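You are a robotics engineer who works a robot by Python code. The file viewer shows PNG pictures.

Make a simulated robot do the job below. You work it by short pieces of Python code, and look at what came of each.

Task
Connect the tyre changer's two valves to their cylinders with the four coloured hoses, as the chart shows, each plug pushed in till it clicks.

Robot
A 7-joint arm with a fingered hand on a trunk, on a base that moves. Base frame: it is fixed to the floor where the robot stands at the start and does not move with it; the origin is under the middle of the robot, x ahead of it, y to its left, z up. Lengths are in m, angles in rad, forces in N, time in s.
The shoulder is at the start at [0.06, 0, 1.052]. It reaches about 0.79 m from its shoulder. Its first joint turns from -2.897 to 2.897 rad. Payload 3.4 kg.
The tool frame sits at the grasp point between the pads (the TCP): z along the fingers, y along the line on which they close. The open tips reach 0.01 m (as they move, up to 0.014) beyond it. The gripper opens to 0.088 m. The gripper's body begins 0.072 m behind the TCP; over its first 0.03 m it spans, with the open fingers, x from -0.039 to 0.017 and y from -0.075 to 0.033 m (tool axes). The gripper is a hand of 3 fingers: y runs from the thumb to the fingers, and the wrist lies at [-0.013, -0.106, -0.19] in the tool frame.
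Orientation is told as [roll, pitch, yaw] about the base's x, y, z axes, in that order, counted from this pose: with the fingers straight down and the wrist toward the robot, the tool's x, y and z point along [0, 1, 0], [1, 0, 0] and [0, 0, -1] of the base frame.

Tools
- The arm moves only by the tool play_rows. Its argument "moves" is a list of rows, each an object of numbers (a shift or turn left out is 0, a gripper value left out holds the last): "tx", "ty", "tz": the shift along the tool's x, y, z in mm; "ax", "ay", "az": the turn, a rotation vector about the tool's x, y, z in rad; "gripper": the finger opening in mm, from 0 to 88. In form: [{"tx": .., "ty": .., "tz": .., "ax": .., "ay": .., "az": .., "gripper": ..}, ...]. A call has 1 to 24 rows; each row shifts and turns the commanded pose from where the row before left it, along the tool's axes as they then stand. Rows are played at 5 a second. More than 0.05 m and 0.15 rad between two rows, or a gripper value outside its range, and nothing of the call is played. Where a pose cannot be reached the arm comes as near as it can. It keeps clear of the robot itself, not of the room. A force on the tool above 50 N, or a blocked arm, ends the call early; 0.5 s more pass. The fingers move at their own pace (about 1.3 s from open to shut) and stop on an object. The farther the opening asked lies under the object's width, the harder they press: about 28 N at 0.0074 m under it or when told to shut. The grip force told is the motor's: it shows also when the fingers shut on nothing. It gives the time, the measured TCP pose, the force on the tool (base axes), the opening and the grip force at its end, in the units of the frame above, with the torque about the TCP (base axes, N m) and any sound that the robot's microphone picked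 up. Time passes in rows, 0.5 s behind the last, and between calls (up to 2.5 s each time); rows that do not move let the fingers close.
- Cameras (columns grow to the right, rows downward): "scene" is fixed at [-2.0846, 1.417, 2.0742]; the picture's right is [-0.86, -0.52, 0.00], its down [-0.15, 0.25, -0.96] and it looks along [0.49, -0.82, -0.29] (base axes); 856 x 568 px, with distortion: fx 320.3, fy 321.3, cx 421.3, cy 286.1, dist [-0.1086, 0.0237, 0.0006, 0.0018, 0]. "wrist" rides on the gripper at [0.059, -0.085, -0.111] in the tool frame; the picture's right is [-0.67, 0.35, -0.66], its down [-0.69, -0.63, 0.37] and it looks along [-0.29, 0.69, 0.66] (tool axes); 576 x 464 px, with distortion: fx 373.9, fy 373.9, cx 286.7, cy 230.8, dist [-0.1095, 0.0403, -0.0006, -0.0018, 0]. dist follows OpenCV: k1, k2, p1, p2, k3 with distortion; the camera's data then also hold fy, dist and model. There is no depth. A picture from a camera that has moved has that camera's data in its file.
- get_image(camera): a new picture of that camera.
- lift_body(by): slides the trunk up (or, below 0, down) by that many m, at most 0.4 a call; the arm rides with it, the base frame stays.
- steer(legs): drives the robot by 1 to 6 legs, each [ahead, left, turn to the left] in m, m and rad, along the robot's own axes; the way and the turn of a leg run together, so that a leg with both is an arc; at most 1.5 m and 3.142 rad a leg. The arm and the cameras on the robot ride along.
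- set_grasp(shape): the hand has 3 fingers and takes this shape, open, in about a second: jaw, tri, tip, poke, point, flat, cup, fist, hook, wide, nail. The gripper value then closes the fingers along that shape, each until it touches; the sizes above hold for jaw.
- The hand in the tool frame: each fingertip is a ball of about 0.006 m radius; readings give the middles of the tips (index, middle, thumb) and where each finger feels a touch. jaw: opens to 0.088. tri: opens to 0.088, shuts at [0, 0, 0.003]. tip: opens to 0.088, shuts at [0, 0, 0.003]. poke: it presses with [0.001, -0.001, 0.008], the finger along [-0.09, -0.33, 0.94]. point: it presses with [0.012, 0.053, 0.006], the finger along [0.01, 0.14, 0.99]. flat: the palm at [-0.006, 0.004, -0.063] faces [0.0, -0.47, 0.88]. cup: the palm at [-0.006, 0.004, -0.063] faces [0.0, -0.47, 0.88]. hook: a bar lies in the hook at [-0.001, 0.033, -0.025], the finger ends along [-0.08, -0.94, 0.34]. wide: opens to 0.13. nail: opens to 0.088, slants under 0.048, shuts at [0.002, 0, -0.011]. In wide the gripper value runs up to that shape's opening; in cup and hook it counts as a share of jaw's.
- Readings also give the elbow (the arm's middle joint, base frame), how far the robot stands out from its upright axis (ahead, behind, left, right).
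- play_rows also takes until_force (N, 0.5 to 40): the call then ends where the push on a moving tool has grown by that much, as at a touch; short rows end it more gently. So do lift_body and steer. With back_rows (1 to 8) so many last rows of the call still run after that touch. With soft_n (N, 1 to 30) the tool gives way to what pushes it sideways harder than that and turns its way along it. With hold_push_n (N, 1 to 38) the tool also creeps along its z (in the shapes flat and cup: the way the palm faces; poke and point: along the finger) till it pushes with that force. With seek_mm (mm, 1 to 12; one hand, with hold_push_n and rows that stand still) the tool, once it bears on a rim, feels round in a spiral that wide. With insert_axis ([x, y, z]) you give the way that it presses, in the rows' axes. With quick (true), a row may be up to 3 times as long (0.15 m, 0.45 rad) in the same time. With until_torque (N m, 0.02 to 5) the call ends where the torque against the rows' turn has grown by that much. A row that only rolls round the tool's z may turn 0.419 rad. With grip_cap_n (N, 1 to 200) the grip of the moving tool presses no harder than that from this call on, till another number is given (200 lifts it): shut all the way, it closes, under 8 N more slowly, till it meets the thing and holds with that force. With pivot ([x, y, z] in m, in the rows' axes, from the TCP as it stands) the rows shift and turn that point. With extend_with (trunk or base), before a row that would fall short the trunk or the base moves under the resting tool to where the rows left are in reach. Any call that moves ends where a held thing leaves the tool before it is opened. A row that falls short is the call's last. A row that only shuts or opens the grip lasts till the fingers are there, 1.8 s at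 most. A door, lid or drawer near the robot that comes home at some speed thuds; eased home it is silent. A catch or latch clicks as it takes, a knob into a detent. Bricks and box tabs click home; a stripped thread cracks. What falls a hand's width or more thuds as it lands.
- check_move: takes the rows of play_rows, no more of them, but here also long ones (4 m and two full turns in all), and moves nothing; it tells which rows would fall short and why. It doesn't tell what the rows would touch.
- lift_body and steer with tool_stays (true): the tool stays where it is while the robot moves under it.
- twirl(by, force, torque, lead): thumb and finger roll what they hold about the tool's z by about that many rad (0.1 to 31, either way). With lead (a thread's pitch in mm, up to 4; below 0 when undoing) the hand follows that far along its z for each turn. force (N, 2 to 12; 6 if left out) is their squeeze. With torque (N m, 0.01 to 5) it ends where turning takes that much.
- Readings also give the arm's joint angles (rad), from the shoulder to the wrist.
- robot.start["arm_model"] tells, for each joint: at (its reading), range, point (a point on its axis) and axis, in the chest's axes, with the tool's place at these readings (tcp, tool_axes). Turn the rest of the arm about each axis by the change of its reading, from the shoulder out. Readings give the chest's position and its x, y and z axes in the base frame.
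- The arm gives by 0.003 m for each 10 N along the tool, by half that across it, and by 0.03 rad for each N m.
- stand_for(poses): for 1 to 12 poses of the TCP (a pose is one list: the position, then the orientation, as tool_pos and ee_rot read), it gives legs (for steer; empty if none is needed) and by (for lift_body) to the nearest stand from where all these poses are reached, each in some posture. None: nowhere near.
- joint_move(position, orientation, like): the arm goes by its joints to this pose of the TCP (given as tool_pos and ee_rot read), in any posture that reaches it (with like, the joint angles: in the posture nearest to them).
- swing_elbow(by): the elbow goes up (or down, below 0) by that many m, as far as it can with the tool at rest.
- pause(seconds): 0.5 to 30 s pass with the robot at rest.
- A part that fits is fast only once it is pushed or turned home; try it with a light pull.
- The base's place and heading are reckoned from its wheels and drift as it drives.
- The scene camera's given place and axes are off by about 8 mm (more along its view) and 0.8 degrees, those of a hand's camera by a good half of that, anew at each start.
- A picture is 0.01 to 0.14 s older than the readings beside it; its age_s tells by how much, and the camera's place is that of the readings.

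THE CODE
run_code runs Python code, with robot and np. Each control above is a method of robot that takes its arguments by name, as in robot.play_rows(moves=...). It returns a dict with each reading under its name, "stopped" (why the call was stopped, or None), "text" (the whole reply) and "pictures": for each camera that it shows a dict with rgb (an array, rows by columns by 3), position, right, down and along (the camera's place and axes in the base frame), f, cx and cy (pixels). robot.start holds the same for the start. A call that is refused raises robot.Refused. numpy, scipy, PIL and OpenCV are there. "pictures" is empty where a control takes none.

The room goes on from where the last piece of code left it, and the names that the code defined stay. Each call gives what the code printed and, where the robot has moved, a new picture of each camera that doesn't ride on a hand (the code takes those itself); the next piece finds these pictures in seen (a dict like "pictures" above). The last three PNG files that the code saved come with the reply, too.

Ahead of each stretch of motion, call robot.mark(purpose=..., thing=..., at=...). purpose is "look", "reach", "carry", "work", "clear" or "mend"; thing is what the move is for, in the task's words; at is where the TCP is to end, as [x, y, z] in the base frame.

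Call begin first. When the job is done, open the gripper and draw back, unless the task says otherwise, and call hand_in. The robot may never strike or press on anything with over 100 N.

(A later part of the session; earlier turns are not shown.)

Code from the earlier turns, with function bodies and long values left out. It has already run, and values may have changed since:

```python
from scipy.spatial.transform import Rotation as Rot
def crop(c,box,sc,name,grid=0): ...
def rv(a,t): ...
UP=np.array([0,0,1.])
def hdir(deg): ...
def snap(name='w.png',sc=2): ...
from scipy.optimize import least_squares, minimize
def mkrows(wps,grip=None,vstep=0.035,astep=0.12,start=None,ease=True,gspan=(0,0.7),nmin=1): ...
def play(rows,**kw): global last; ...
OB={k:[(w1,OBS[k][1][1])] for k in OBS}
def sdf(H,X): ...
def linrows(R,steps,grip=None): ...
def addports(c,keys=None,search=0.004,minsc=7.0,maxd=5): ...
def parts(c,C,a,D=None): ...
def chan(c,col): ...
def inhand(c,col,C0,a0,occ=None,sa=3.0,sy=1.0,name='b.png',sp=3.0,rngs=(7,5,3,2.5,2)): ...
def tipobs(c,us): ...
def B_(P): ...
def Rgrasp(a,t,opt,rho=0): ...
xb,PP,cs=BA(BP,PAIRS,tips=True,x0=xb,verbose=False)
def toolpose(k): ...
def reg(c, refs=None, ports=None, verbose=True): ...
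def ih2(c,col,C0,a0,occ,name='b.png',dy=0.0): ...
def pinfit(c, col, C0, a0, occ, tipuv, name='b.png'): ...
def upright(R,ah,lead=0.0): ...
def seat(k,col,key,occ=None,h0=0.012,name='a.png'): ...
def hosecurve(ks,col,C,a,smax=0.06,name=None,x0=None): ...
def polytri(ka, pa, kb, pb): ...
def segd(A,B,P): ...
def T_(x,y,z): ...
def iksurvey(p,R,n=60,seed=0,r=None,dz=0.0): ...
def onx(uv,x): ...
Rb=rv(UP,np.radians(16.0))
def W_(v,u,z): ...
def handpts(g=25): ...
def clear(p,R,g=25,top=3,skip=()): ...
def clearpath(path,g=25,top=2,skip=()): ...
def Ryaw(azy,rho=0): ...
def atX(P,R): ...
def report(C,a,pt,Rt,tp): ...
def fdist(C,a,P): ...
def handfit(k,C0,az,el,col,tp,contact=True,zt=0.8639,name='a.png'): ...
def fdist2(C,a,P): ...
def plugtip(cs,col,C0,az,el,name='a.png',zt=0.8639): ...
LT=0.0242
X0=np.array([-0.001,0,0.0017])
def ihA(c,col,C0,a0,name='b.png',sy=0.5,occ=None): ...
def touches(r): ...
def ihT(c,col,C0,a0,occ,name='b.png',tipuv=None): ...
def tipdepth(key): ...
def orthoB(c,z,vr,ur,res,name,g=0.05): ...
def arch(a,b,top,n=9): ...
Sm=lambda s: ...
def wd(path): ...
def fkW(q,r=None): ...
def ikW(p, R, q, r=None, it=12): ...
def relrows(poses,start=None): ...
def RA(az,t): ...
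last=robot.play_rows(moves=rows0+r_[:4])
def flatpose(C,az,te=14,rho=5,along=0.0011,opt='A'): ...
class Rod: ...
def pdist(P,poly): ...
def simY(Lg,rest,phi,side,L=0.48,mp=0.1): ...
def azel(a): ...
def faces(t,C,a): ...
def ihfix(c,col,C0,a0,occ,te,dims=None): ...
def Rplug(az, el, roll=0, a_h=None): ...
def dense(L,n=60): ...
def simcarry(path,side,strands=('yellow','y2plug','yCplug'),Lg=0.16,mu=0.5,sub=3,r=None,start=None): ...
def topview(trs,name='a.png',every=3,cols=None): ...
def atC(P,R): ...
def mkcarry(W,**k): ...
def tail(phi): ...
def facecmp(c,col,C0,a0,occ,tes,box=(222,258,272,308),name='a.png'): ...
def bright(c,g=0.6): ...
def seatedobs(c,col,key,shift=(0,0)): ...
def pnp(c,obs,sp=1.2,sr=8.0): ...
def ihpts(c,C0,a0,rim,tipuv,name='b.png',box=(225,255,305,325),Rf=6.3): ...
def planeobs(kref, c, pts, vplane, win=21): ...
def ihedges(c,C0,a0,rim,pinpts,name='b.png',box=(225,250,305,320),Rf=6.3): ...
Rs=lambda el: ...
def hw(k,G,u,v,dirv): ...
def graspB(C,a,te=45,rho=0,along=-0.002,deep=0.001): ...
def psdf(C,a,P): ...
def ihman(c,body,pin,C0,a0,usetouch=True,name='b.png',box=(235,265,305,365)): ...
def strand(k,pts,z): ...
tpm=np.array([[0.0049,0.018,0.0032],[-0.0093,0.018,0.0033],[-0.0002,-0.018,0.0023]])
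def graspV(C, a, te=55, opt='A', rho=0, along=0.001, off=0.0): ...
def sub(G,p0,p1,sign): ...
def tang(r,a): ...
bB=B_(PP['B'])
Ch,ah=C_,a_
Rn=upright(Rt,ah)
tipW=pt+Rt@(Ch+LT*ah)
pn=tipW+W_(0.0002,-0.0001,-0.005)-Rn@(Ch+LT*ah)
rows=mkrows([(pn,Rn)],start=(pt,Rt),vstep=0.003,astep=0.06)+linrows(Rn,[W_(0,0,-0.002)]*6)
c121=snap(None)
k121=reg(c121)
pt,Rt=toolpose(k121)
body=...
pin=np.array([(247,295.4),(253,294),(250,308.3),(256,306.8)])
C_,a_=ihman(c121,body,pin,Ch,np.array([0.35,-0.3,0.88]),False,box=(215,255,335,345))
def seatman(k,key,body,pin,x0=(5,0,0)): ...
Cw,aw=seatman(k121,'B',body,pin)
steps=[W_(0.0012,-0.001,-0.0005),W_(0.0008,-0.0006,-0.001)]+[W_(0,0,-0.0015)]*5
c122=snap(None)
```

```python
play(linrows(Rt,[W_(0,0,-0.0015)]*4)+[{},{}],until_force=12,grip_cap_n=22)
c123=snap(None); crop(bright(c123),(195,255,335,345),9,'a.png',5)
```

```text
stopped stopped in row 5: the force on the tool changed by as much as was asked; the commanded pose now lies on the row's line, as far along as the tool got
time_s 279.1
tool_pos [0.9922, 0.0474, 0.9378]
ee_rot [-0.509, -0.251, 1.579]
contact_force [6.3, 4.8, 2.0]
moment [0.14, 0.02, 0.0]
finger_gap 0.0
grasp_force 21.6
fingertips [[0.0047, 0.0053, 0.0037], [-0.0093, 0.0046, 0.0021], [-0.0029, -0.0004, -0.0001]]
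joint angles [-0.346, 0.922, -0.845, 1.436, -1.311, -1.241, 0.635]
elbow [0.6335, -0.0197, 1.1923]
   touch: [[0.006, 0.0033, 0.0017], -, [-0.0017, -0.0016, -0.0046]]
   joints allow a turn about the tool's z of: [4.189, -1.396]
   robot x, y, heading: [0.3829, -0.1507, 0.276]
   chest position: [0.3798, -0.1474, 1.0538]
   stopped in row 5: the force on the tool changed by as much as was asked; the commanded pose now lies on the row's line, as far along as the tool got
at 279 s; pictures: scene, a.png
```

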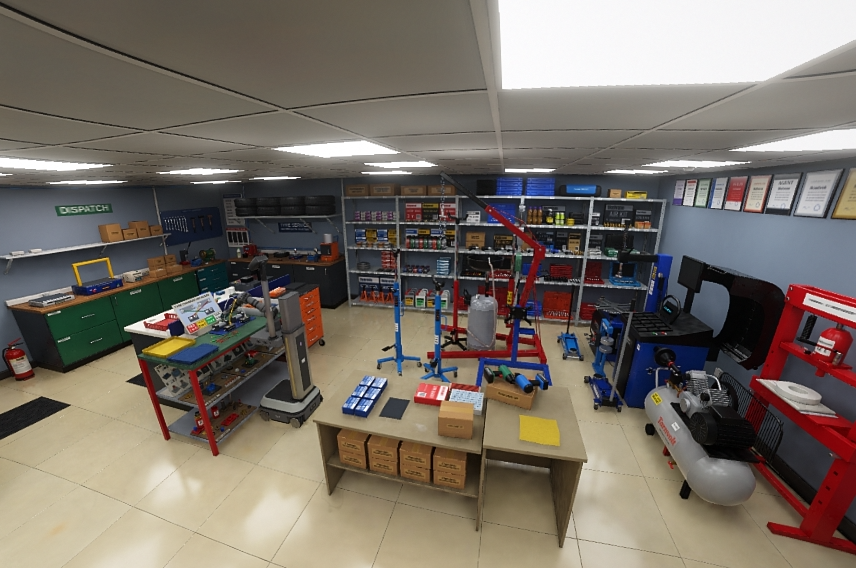

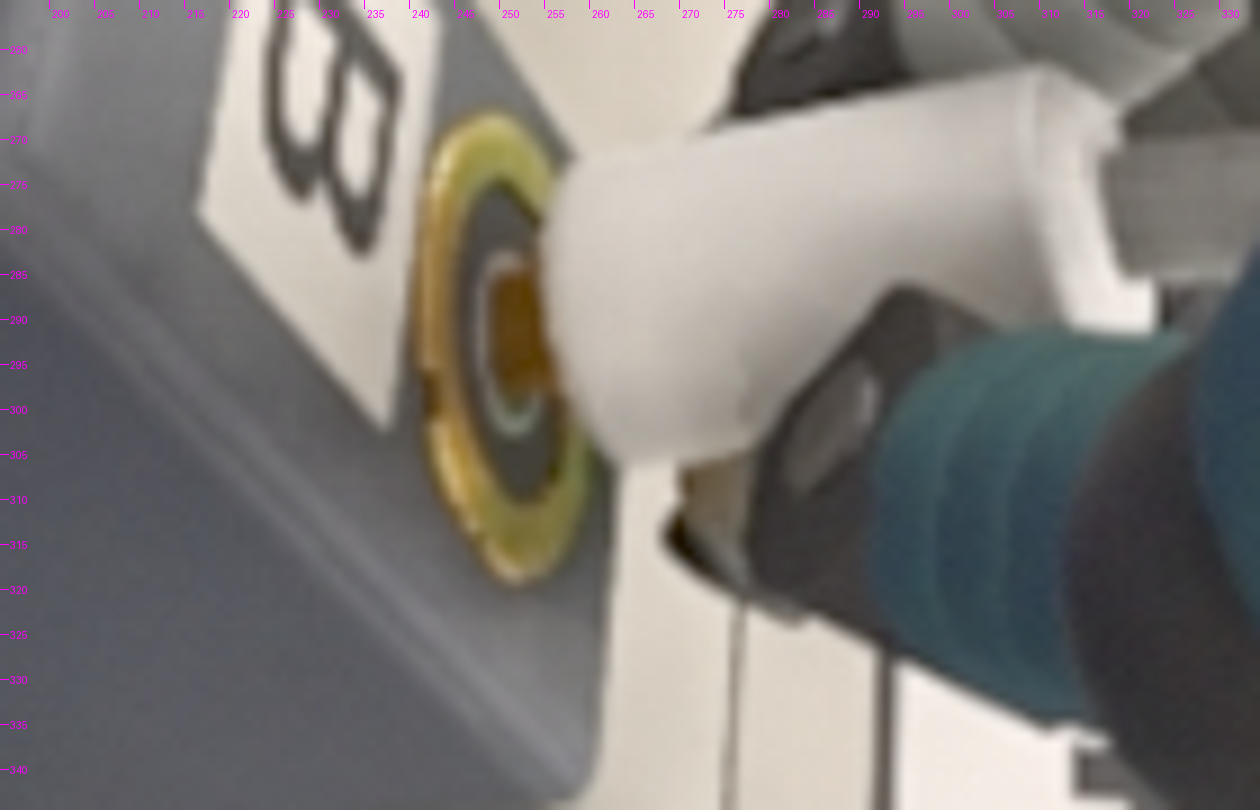

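```python
addports(c123,['B','A'],maxd=14); k123=reg(c123); pt,Rt=toolpose(k123); print(B_(pt),azel(Rt[:,2]),azel(Rt[:,1]))
Cn=PP['B']+UP*(LT-0.0065); an=-UP
def Rvert(phi,te,opt='A'):
    h=hdir(phi+16); z=-h*np.cos(np.radians(te))-UP*np.sin(np.radians(te)); x=(h*np.sin(np.radians(te))-UP*np.cos(np.radians(te)))*(1 if opt=='A' else -1)
    return np.c_[x,np.cross(z,x),z]
Rg=Rvert(178,46); print(np.degrees(Rot.from_matrix(Rt.T@Rg).magnitude()))
n=np.cross(Rg.T@an,[0,1,0]); pg=Cn-0.0018*an-Rg@(X0+0.0003*n); report(Cn,an,pg,Rg,tpm); print(clear(pg,Rg,24),clear(pg-UP*0.007,Rg,6))
rows=[dict(gripper=25),{}]+mkrows([(pg,Rg)],start=(pt,Rt),vstep=0.004,astep=0.07)
for p,R in mkrows.path: 
    print([round(float(np.linalg.norm((p+R@t-Cn)[:2]))*1e3,1) for t in tpm])
```

```text
B [250.8 292.2] [ 2.6 -1.7] 9.12 7.2 True
A [270.4 114.7] [1.7 0.2] 8.84 8.1 True
reg [ 0.1 -0.1 -1.2 -0.9  1.   0.4] [424, 315, 198, 99] 2 tool [0.9928 0.0461 0.9366] read [0.9922 0.0474 0.9378]
[ 0.9671 -0.2294  0.9366] (8, -58) (74, 14)
23.582163751929112
 tool C [0.  0.  3.2] a [0.695 0.    0.719] t_eff 46.0
   index along 3.4 dist 18.3 deep -3.5
   middle along -6.4 dist 19.2 deep 6.8
   thumb along -0.8 dist 18.0 deep -0.5
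[(np.float64(8.7), 'cylAB', 'index'), (np.float64(20.9), 'yellow', 'palm'), (np.float64(46.1), 'chart', 'middle')] [(np.float64(1.7), 'cylAB', 'index'), (np.float64(22.3), 'yellow', 'palm'), (np.float64(46.4), 'chart', 'middle')]
[20.7, 24.8, 17.4]
[20.1, 23.7, 17.5]
[19.4, 22.5, 17.6]
[18.9, 21.5, 17.7]
[18.6, 20.6, 17.8]
[18.4, 19.9, 17.9]
[18.3, 19.4, 18.0]
[18.3, 19.2, 18.0]
at 279 s; pictures: none, as the robot has not moved
```

```python
robot.mark(purpose='mend',thing="white hose plug in port B",at=[float(x) for x in pg])
play(rows)
c124=snap('w124.png'); crop(bright(c124),(195,255,335,345),9,'a.png',5)
addports(c124,['B','A'],maxd=14); k124=reg(c124); pt,Rt=toolpose(k124); report(Cn,an,pt,Rt,tpm)
```

```text
stopped None
time_s 282.7
tool_pos [0.9812, 0.0437, 0.946]
ee_rot [-0.761, 0.005, 1.813]
contact_force [-0.4, 1.1, -0.2]
moment [-0.02, 0.0, -0.02]
finger_gap 0.0242
grasp_force 0.0
fingertips [[0.0049, 0.0176, 0.0039], [-0.0094, 0.0187, 0.0027], [-0.0013, -0.0194, 0.0028]]
joint angles [-0.463, 0.848, -0.916, 1.562, -1.363, -1.196, 0.241]
elbow [0.6098, -0.0074, 1.2097]
   joints allow a turn about the tool's z of: [6.283, -4.363]
   robot x, y, heading: [0.3829, -0.1507, 0.276]
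   chest position: [0.3804, -0.1471, 1.0541]
B [239.8 291.5] [ 2.8 -0.9] 9.06 7.3 True
A [318.9 152.2] [ 1.5 -0. ] 8.78 7.4 True
reg [-0.2 -0.1 -0.8 -2.5  0.2 -1.8] [77, 122, 184, 183] 2 tool [0.982  0.0427 0.946 ] read [0.9812 0.0437 0.946 ]
 tool C [-1.5  0.5  4. ] a [0.69  0.003 0.724] t_eff 46.4
   index along 3.9 dist 18.3 deep -5.2
   middle along -5.8 dist 18.3 deep 5.1
   thumb along -0.4 dist 18.6 deep -2.1
at 283 s; pictures: scene, w124.png, a.png
```

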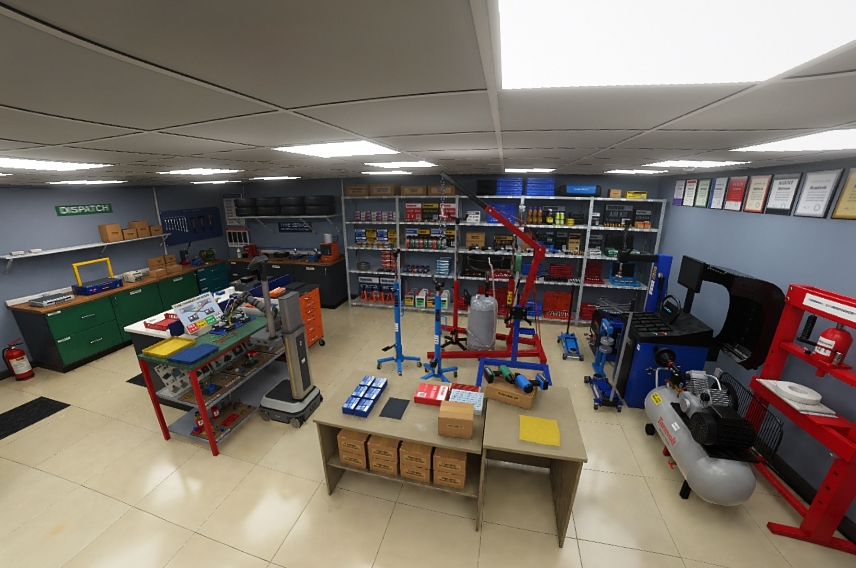

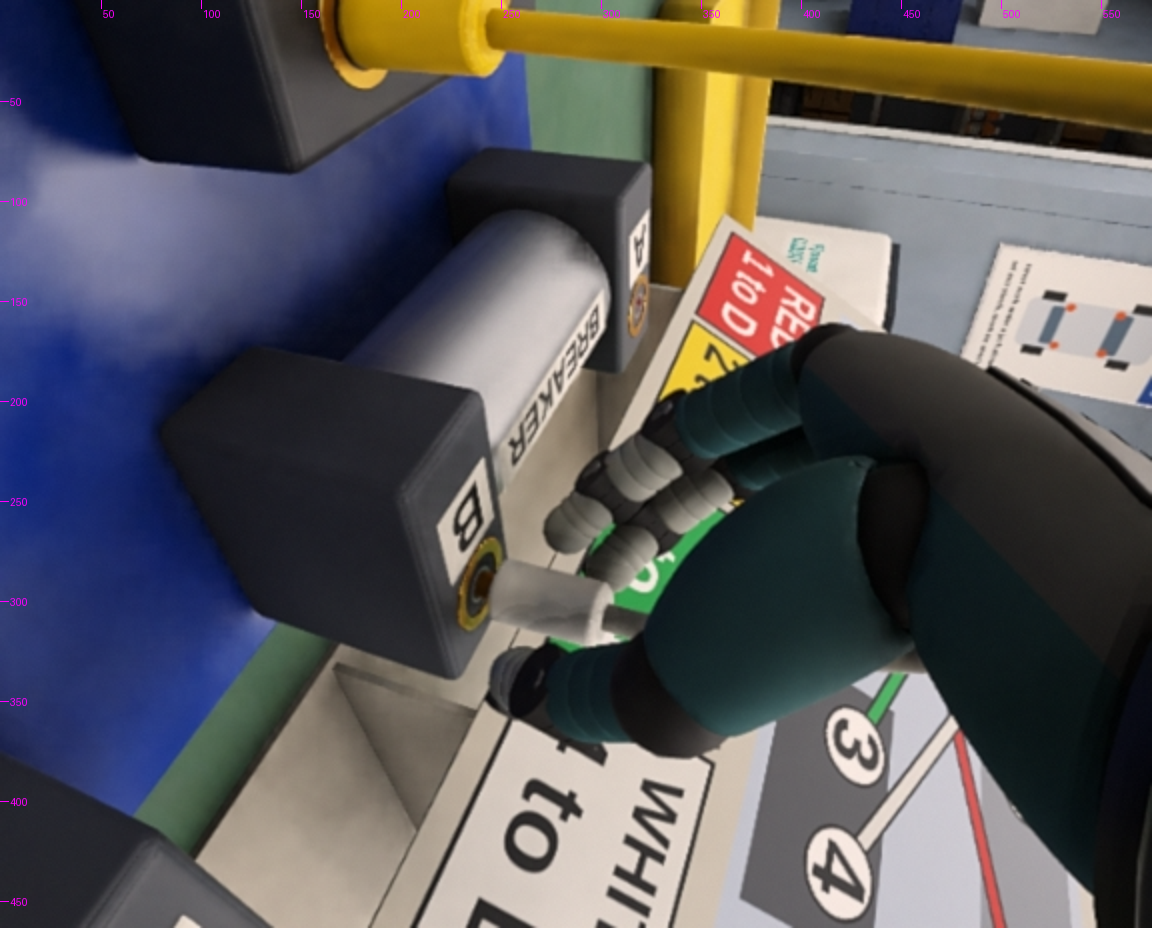

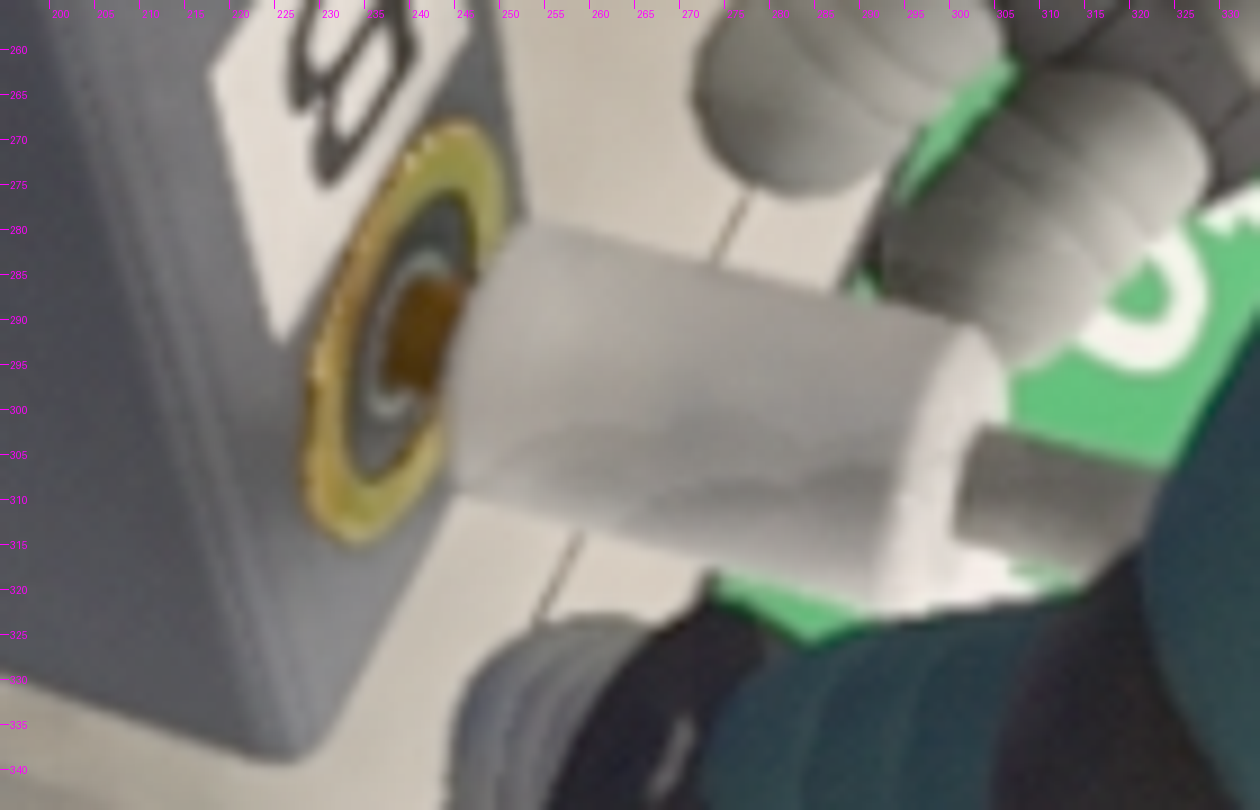

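```python
body=np.array([(253,278.8),(249.5,281.5),(246,288),(243.8,297),(243.8,305),(245.5,309.5),(262,281),(275,284),(290,287.6),(300.5,290.3),(304.5,293.3),(306.3,298.5),(257,313),(270,316.7),(285,320.3),(291,321.8)])
pin=np.array([(243,285.3),(240,298)])
Cw,aw=seatman(k124,'B',body,[],x0=(6.5,0,0)); report(Cw,aw,pt,Rt,tpm); print(B_(Cw)-bB)
```

```text
depth, tilt v, tilt u [ 7.2  4.1  0.7 -0.3  0.2] 0.59
 tool C [0.1 0.4 3.5] a [0.636 0.018 0.771] t_eff 50.5
   index along 3.1 dist 18.0 deep -3.9
   middle along -5.8 dist 19.1 deep 7.1
   thumb along -1.5 dist 18.4 deep -0.5
[-0.0015  0.      0.0169]
at 283 s; pictures: none, as the robot has not moved
```

```python
robot.mark(purpose='work',thing="white hose plug into port B",at=[float(x) for x in pt-UP*0.006])
play([dict(gripper=0),{}],grip_cap_n=5); print(tang(last,Rt.T@aw))
play([dict(gripper=0)]+linrows(Rt,[W_(0.0008,0,-0.001)]+[W_(0,0,-0.0015)]*7)+[{},{}],grip_cap_n=20,until_force=20); print(tang(last,Rt.T@aw))
c125=snap(None); crop(bright(c125),(195,255,335,345),9,'a.png',5)
```

```text
stopped None
time_s 284.3
tool_pos [0.9811, 0.0439, 0.946]
ee_rot [-0.76, 0.004, 1.814]
contact_force [-0.5, 0.5, -0.4]
moment [0.04, 0.01, 0.0]
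finger_gap 0.0079
grasp_force 3.6
fingertips [[0.005, 0.0103, 0.0031], [-0.0086, 0.0117, 0.0029], [0.0006, -0.0112, 0.0033]]
joint angles [-0.463, 0.848, -0.916, 1.562, -1.363, -1.196, 0.243]
elbow [0.6098, -0.0074, 1.2097]
   mean force: [-0.67, 0.42, 0.05]
   touch: [[0.0054, 0.0062, 0.0044], [-0.0068, 0.005, 0.001], [-0.0008, -0.0065, 0.0028]]
   joints allow a turn about the tool's z of: [6.283, -4.363]
   robot x, y, heading: [0.3829, -0.1507, 0.276]
   chest position: [0.3803, -0.147, 1.0541]
[-7, 21, -9]
stopped None
time_s 286.8
tool_pos [0.9783, 0.0433, 0.9399]
ee_rot [-0.77, -0.001, 1.815]
contact_force [-6.8, -1.2, 9.0]
moment [-0.01, 0.1, 0.05]
finger_gap 0.0044
grasp_force 20.0
fingertips [[0.0058, 0.0061, 0.003], [-0.0103, 0.0096, 0.0028], [0.0006, -0.0084, 0.0018]]
joint angles [-0.454, 0.857, -0.902, 1.574, -1.342, -1.196, 0.211]
elbow [0.61, -0.0146, 1.208]
   mean force: [-5.24, -0.28, 11.83]
   touch: [[0.0046, 0.0059, 0.007], [-0.0095, 0.0066, 0.0021], [-0.001, -0.0052, 0.003]]
   joints allow a turn about the tool's z of: [6.283, -4.363]
   robot x, y, heading: [0.3829, -0.1507, 0.276]
   chest position: [0.3768, -0.1474, 1.0528]
[-87, 20, -32]
at 287 s; pictures: scene, a.png
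```

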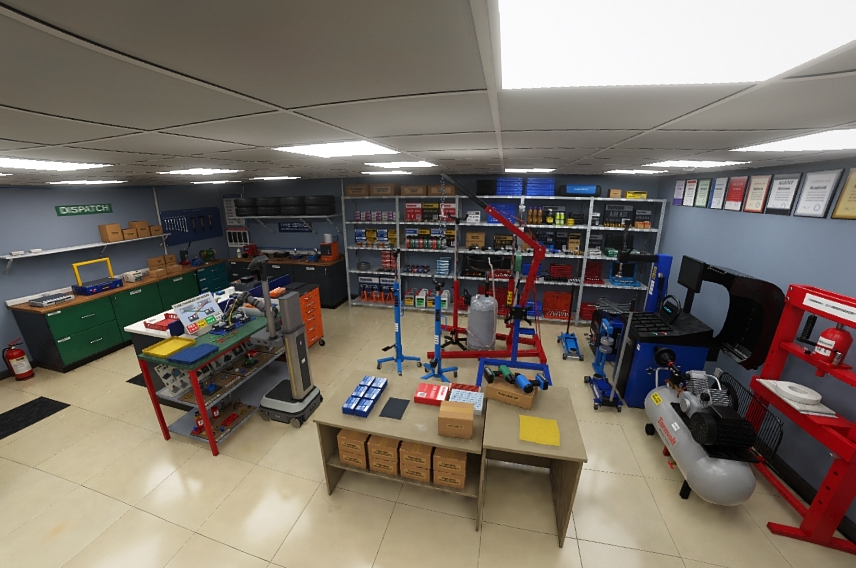

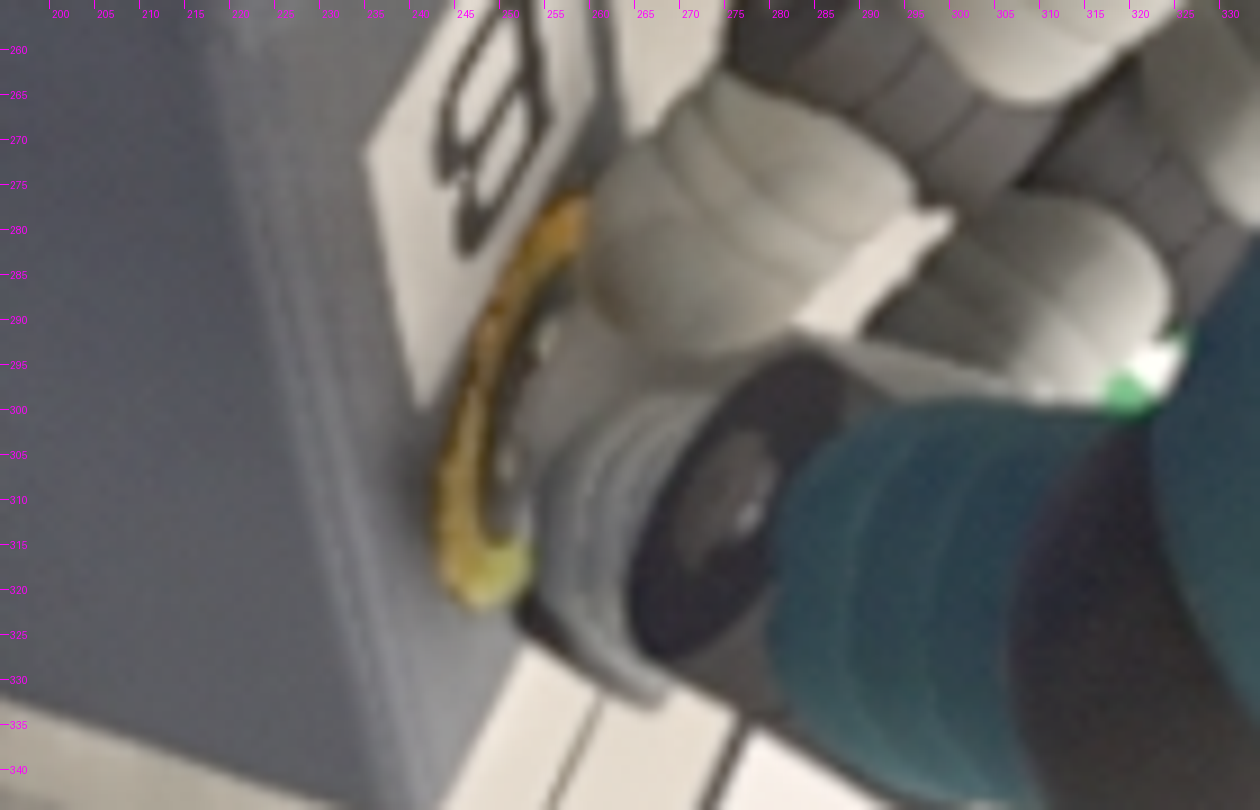

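```python
play(linrows(Rt,[W_(0.0006,0,-0.0015)]*3)+[{}],until_force=15)
c126=snap(None); crop(bright(c126),(195,255,335,345),9,'a.png',5)
```

```text
stopped None
time_s 287.8
tool_pos [0.9777, 0.0435, 0.9396]
ee_rot [-0.77, -0.001, 1.817]
contact_force [-13.3, -2.4, 15.2]
moment [-0.02, 0.09, -0.01]
finger_gap 0.0045
grasp_force 20.2
fingertips [[0.0053, 0.0048, 0.0028], [-0.0091, 0.0092, 0.0033], [0.0046, -0.0062, 0.0008]]
joint angles [-0.452, 0.864, -0.899, 1.569, -1.34, -1.194, 0.211]
elbow [0.6139, -0.0072, 1.2071]
   touch: [[0.0045, 0.005, 0.0081], [-0.0084, 0.0059, 0.0016], [0.0022, -0.0051, 0.0062]]
   joints allow a turn about the tool's z of: [6.283, -4.363]
   robot x, y, heading: [0.3828, -0.1507, 0.276]
   chest position: [0.3756, -0.1477, 1.0527]
at 288 s; pictures: scene, a.png
```

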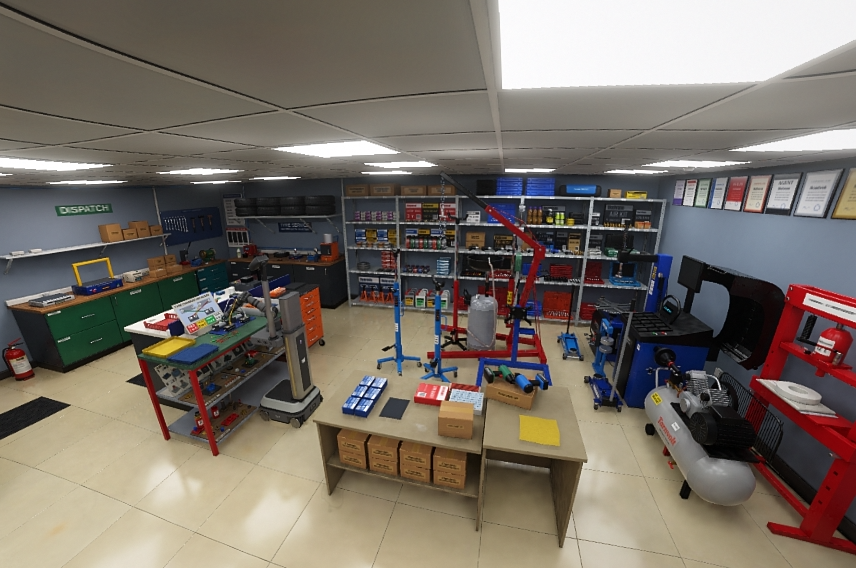

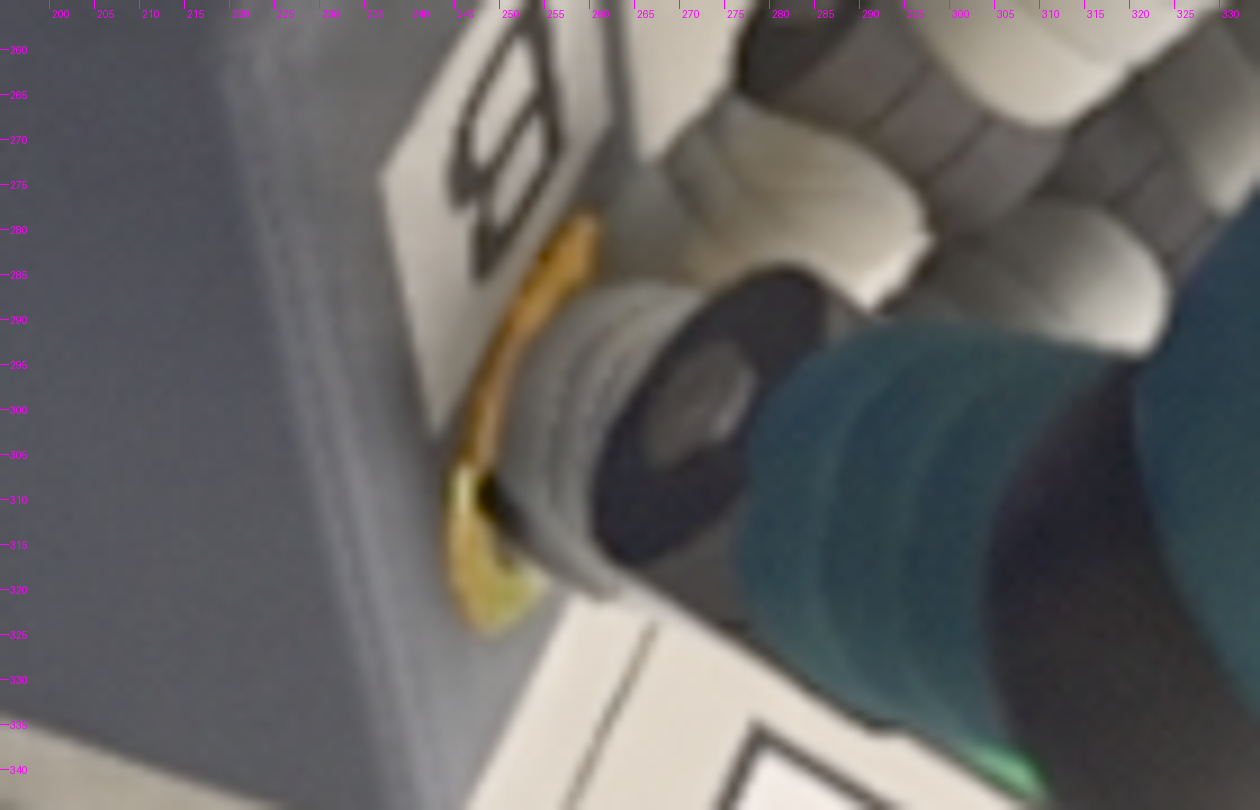

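```python
addports(c126,['B','A'],maxd=14); k126=reg(c126); pt,Rt=toolpose(k126)
Rg=Rvert(178,52); Rg=rv(hdir(178+16),np.radians(-12))@Rg
if Rg[2,1]<0: Rg=rv(hdir(178+16),np.radians(24))@Rg
tc=np.array([[0.005,0.007,0.0035],[-0.0095,0.004,0.002],[0,-0.007,0.0023]])
top=PP['B']+UP*0.0245; M=(tc[0]+tc[2])/2
pg=top+UP*0.0075-Rg@M
print([((B_(pg+Rg@t)-B_(top))*1e3).round(1) for t in tc],clear(pg,Rg,24),azel(Rg[:,1]))
# the commanded pose lies about 9 mm lower and 5 mm further back than the measured one
rows=linrows(Rt,[W_(-0.002,0,0.005),W_(-0.001,0,0.004)],grip=24)+[{}]
robot.mark(purpose='mend',thing="white hose plug in port B",at=[float(x) for x in pg])
play(rows)
c127=snap(None); addports(c127,['B','A'],maxd=14); k127=reg(c127); pt,Rt=toolpose(k127); crop(bright(c127),(195,255,335,345),9,'a.png',5)
```

```text
B [254.  302.2] [ 3.8 -3.6] 8.44 6.1 False
A [328.7 158.8] [ 2.7 -2.2] 8.72 7.5 True
reg [ 0.6 -1.4 -1.2 -1.4  0.1 -3.4] [223, 73, 82, 64] 1 tool [0.9791 0.0429 0.9387] read [0.9777 0.0435 0.9396]
[array([-1.4,  7.4,  7. ]), array([ 9. ,  2. , 16.3]), array([ 1.3, -7.3,  8. ])] [(np.float64(23.9), 'cylAB', 'thumb'), (np.float64(26.9), 'yellow', 'wrist'), (np.float64(43.3), 'chart', 'middle')] (88, 12)
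stopped None
time_s 289.0
tool_pos [0.9812, 0.0425, 0.9403]
ee_rot [-0.767, -0.002, 1.813]
contact_force [0.2, 0.1, -0.7]
moment [-0.01, -0.02, 0.01]
finger_gap 0.0254
grasp_force 0.1
fingertips [[0.0049, 0.0183, 0.0029], [-0.0092, 0.0181, 0.0024], [0.0002, -0.0194, 0.0027]]
joint angles [-0.452, 0.857, -0.901, 1.567, -1.347, -1.19, 0.218]
elbow [0.61, -0.0096, 1.2066]
   joints allow a turn about the tool's z of: [6.283, -4.363]
   robot x, y, heading: [0.3831, -0.1507, 0.276]
   chest position: [0.3793, -0.1461, 1.0527]
B [254.6 293.7] [ 6.7 -3.8] 9.22 6.5 False
A [331.  140.2] [  5.9 -14.5] -0.0 8.7 False
reg [ 0.9 -1.3 -2.2 -2.1 -1.2 -2.4] [147, 291, 71, 121] 0 tool [0.9825 0.042  0.9393] read [0.9812 0.0425 0.9403]
at 289 s; pictures: scene, a.png
```

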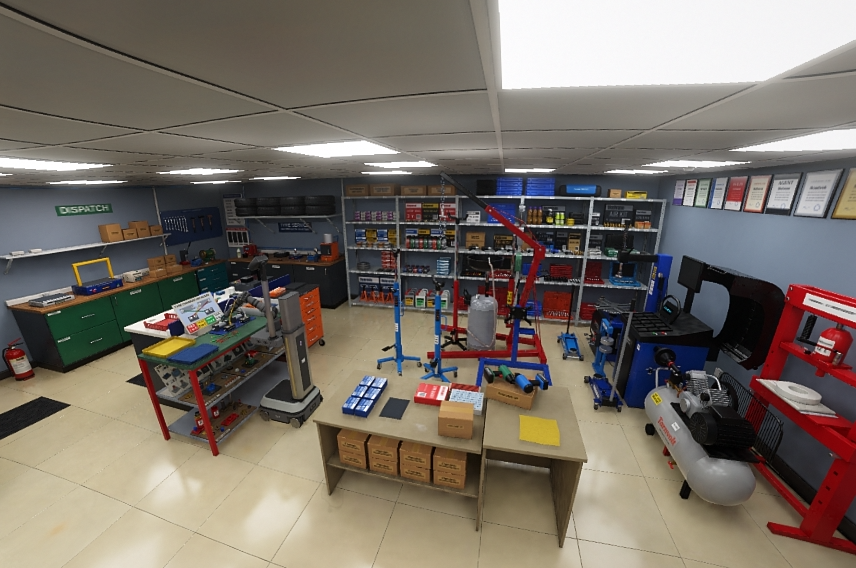

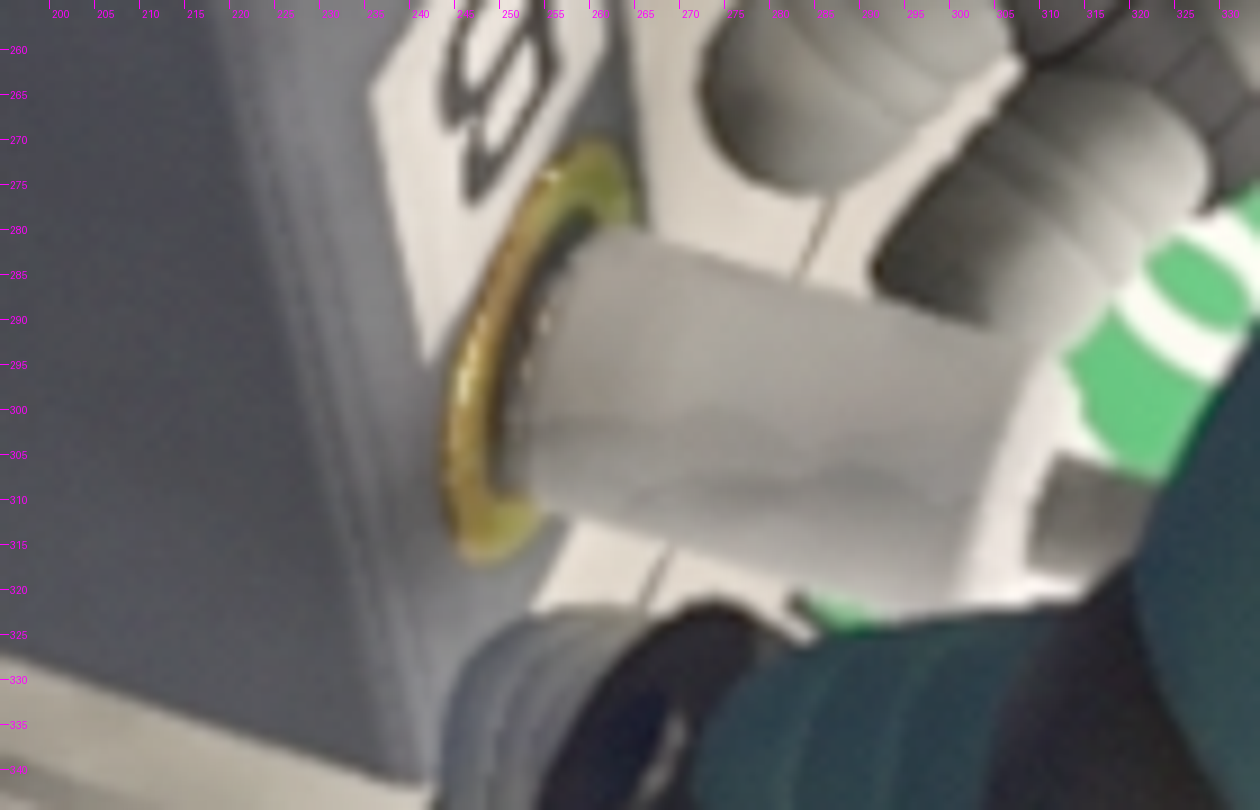

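```python
OB['B'].append((c127,np.array([254.3,293.7]))); k127=reg(c127); pt,Rt=toolpose(k127)
body=np.array([(261,279.7),(257,283),(253,290),(250.6,300),(250.6,306),(252.5,310),(270,281.6),(282,284.8),(295,288.4),(309,292.2),(313,295.5),(262,313),(275,316.7),(288,320.3)])
Cw,aw=seatman(k127,'B',body,[],x0=(11,0,0))
top=Cw-0.0116*aw; print((B_(top)-bB)*1e3); pg=top+UP*0.0078-Rg@M
rows=mkrows([(pg,Rg)],start=(pt,Rt),vstep=0.006,astep=0.07)
play(rows)
c128=snap('w128.png'); addports(c128,['B','A'],maxd=14); k128=reg(c128); pt,Rt=toolpose(k128); crop(bright(c128),(195,255,335,345),9,'a.png',5)
print([((B_(pt+Rt@t)-B_(top))*1e3).round(1) for t in tc])
```

```text
reg [ 0.9 -1.3 -2.2 -2.2 -1.2 -2.4] [147, 291, 71, 121] 1 tool [0.9825 0.042  0.9393] read [0.9812 0.0425 0.9403]
depth, tilt v, tilt u [10.8  4.1  2.  -0.2  0.1] 0.62
[-2.  -0.8 24.9]
stopped None
time_s 290.7
tool_pos [0.9829, 0.043, 0.963]
ee_rot [-0.663, -0.211, 1.818]
contact_force [0.0, 0.3, -0.6]
moment [0.0, -0.02, -0.01]
finger_gap 0.0254
grasp_force 0.0
fingertips [[0.0049, 0.0183, 0.0029], [-0.0092, 0.0181, 0.0024], [0.0002, -0.0194, 0.0027]]
joint angles [-0.307, 0.88, -0.838, 1.431, -1.36, -1.37, 0.421]
elbow [0.6307, -0.0346, 1.2009]
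   joints allow a turn about the tool's z of: [4.887, -4.363]
   robot x, y, heading: [0.3829, -0.1507, 0.276]
   chest position: [0.3793, -0.1461, 1.0527]
B [202.3 297. ] [ 4.6 -2.6] 9.24 7.4 False
A [256.2 156.8] [ 2.4 -0.2] 8.82 7.6 True
reg [-0.  -1.1 -1.6 -1.5  0.2 -0.1] [212, 174, 135, 151] 1 tool [0.9831 0.0422 0.9623] read [0.9829 0.043  0.963 ]
[array([-2.4,  7.8,  6.7]), array([ 7.9,  2.4, 16. ]), array([ 0.3, -6.9,  7.7])]
at 291 s; pictures: scene, w128.png, a.png
```

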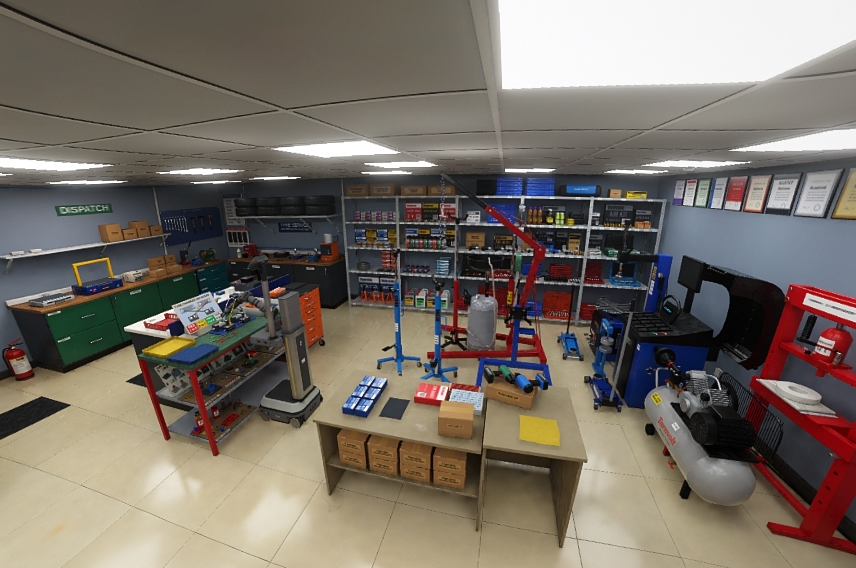

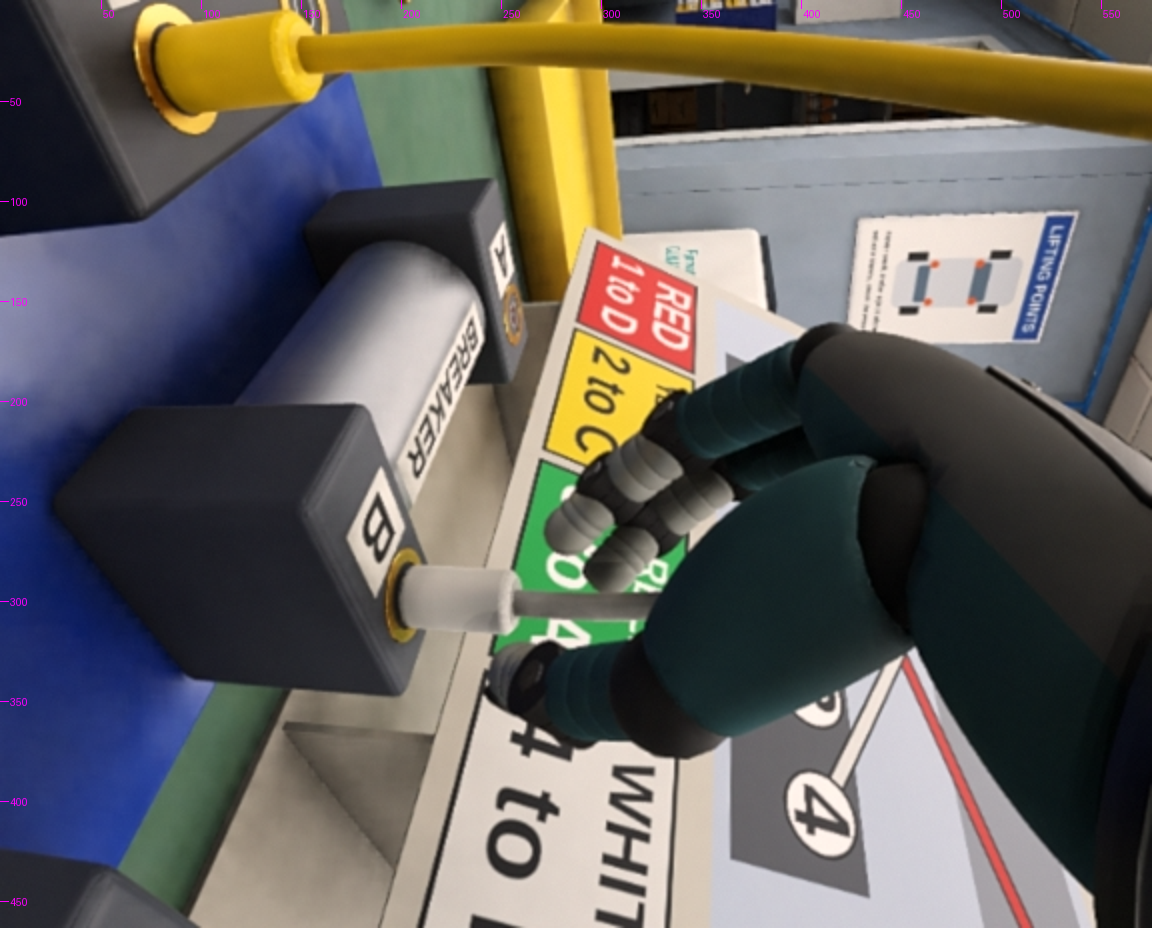

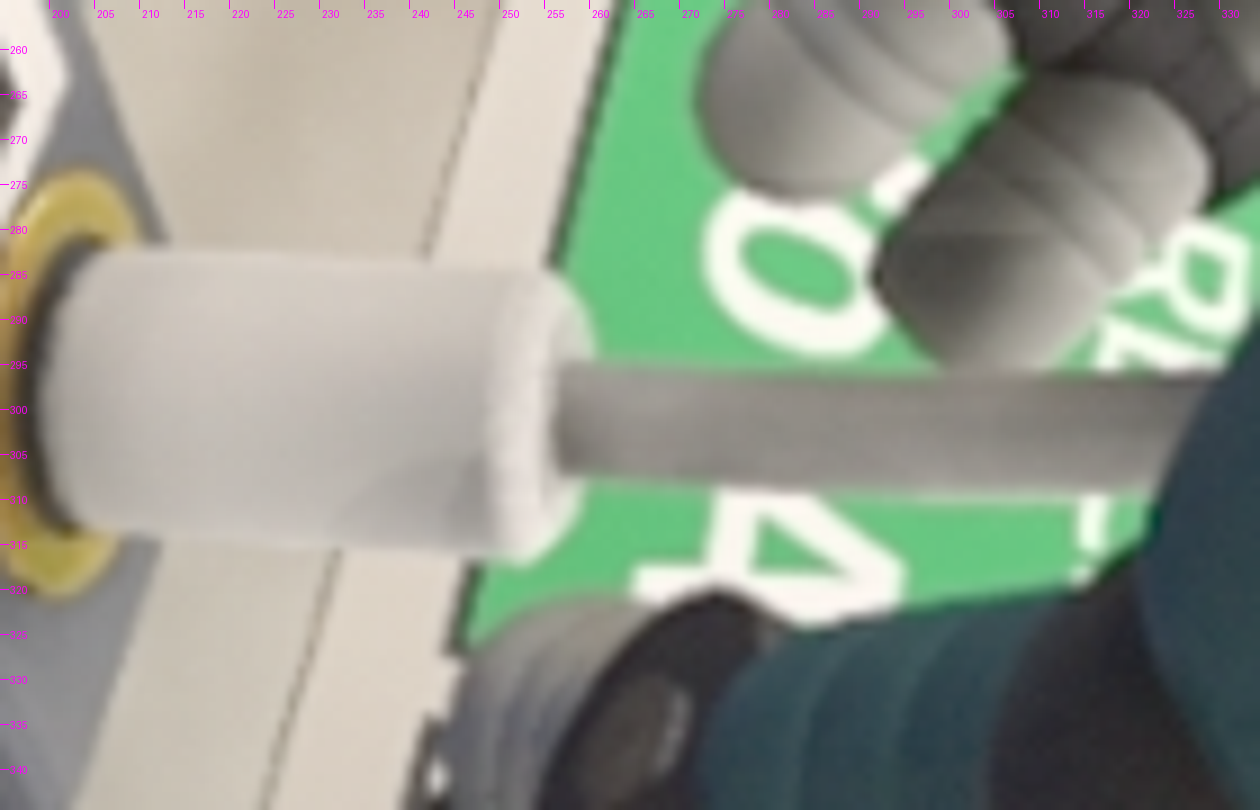

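```python
robot.mark(purpose='work',thing="white hose plug into port B",at=[float(x) for x in pt-UP*0.003])
play(linrows(Rt,[W_(0.0012,0,0)])+[dict(gripper=0),{}],grip_cap_n=6)
c129=snap(None); crop(bright(c129),(195,255,335,345),9,'b.png',5)
tt=np.array(last['fingertips']); print([((B_(pt+Rt@t)-B_(top))*1e3).round(1) for t in tt])
```

```text
stopped None
time_s 292.7
tool_pos [0.9817, 0.043, 0.9634]
ee_rot [-0.664, -0.21, 1.819]
contact_force [-0.5, -0.7, 2.1]
moment [-0.05, 0.03, 0.04]
finger_gap 0.0
grasp_force 6.3
fingertips [[0.0058, 0.003, 0.004], [-0.0097, 0.002, 0.0042], [-0.0007, -0.0078, 0.0037]]
joint angles [-0.304, 0.883, -0.838, 1.424, -1.36, -1.37, 0.422]
elbow [0.6307, -0.0339, 1.2015]
   mean force: [-0.99, -0.19, 2.61]
   joints allow a turn about the tool's z of: [4.887, -4.363]
   robot x, y, heading: [0.3829, -0.1507, 0.276]
   chest position: [0.3789, -0.1463, 1.0527]
[array([-2.9,  4.1,  5. ]), array([ 9.4,  0.7, 14. ]), array([ 1.7, -7.5,  6.9])]
at 293 s; pictures: scene, b.png
```

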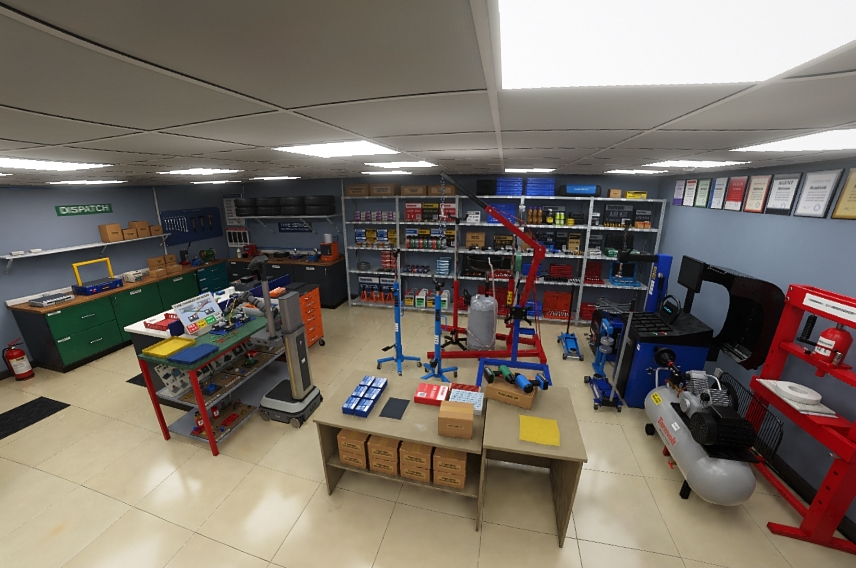

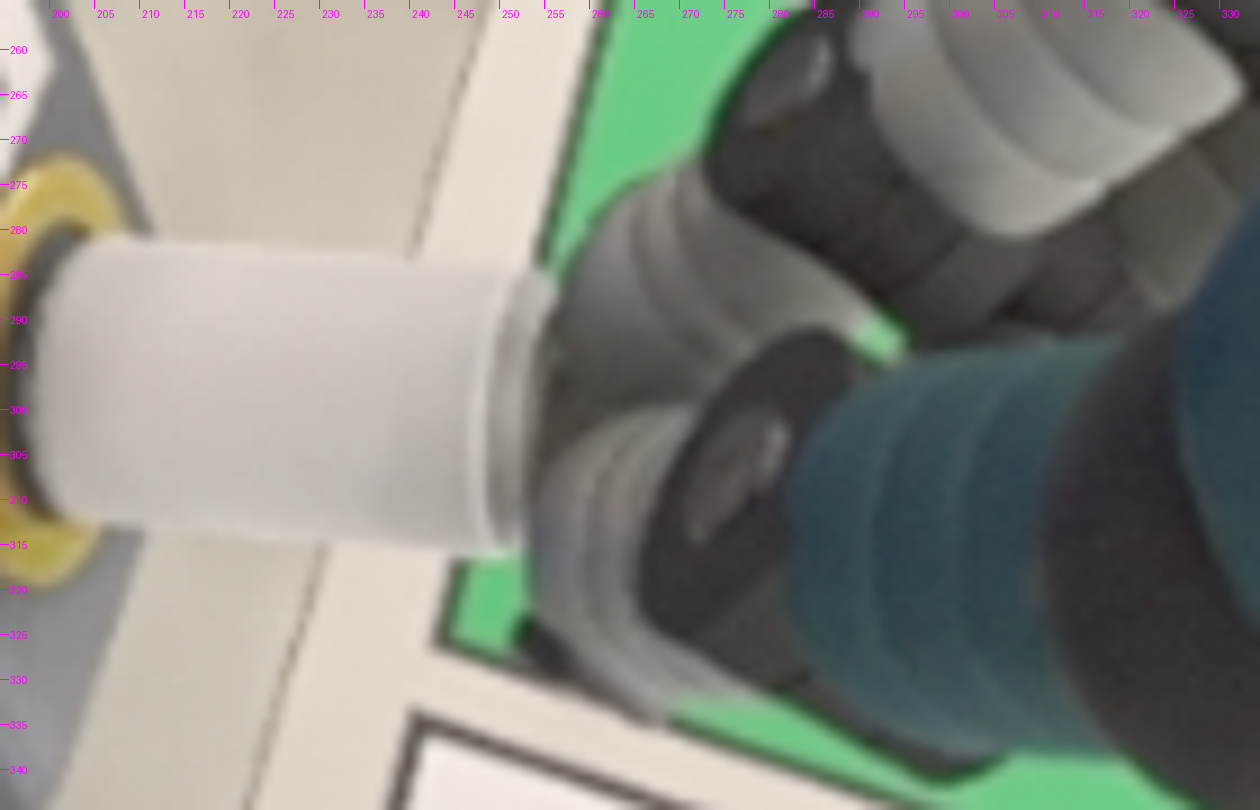

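```python
play(linrows(Rt,[W_(0,0,-0.0015)]*7)+[{}],until_force=20)
c130=snap(None); crop(bright(c130),(185,255,325,345),9,'b.png',5)
```

```text
stopped None
time_s 294.4
tool_pos [0.9814, 0.0429, 0.9584]
ee_rot [-0.671, -0.218, 1.821]
contact_force [-2.2, -0.5, 14.1]
moment [0.06, 0.02, -0.04]
finger_gap 0.0
grasp_force 5.3
fingertips [[0.0057, 0.0022, 0.0029], [-0.0097, 0.002, 0.0042], [-0.0011, -0.0057, 0.0038]]
joint angles [-0.302, 0.888, -0.829, 1.433, -1.349, -1.368, 0.403]
elbow [0.6337, -0.0333, 1.2009]
   touch: [[0.0062, 0.0026, 0.0078], -, [0.0018, -0.0051, 0.0077]]
   joints allow a turn about the tool's z of: [2.269, -4.363]
   robot x, y, heading: [0.3829, -0.1507, 0.276]
   chest position: [0.3782, -0.1473, 1.0533]
   heard: snap
at 294 s; pictures: scene, b.png
```

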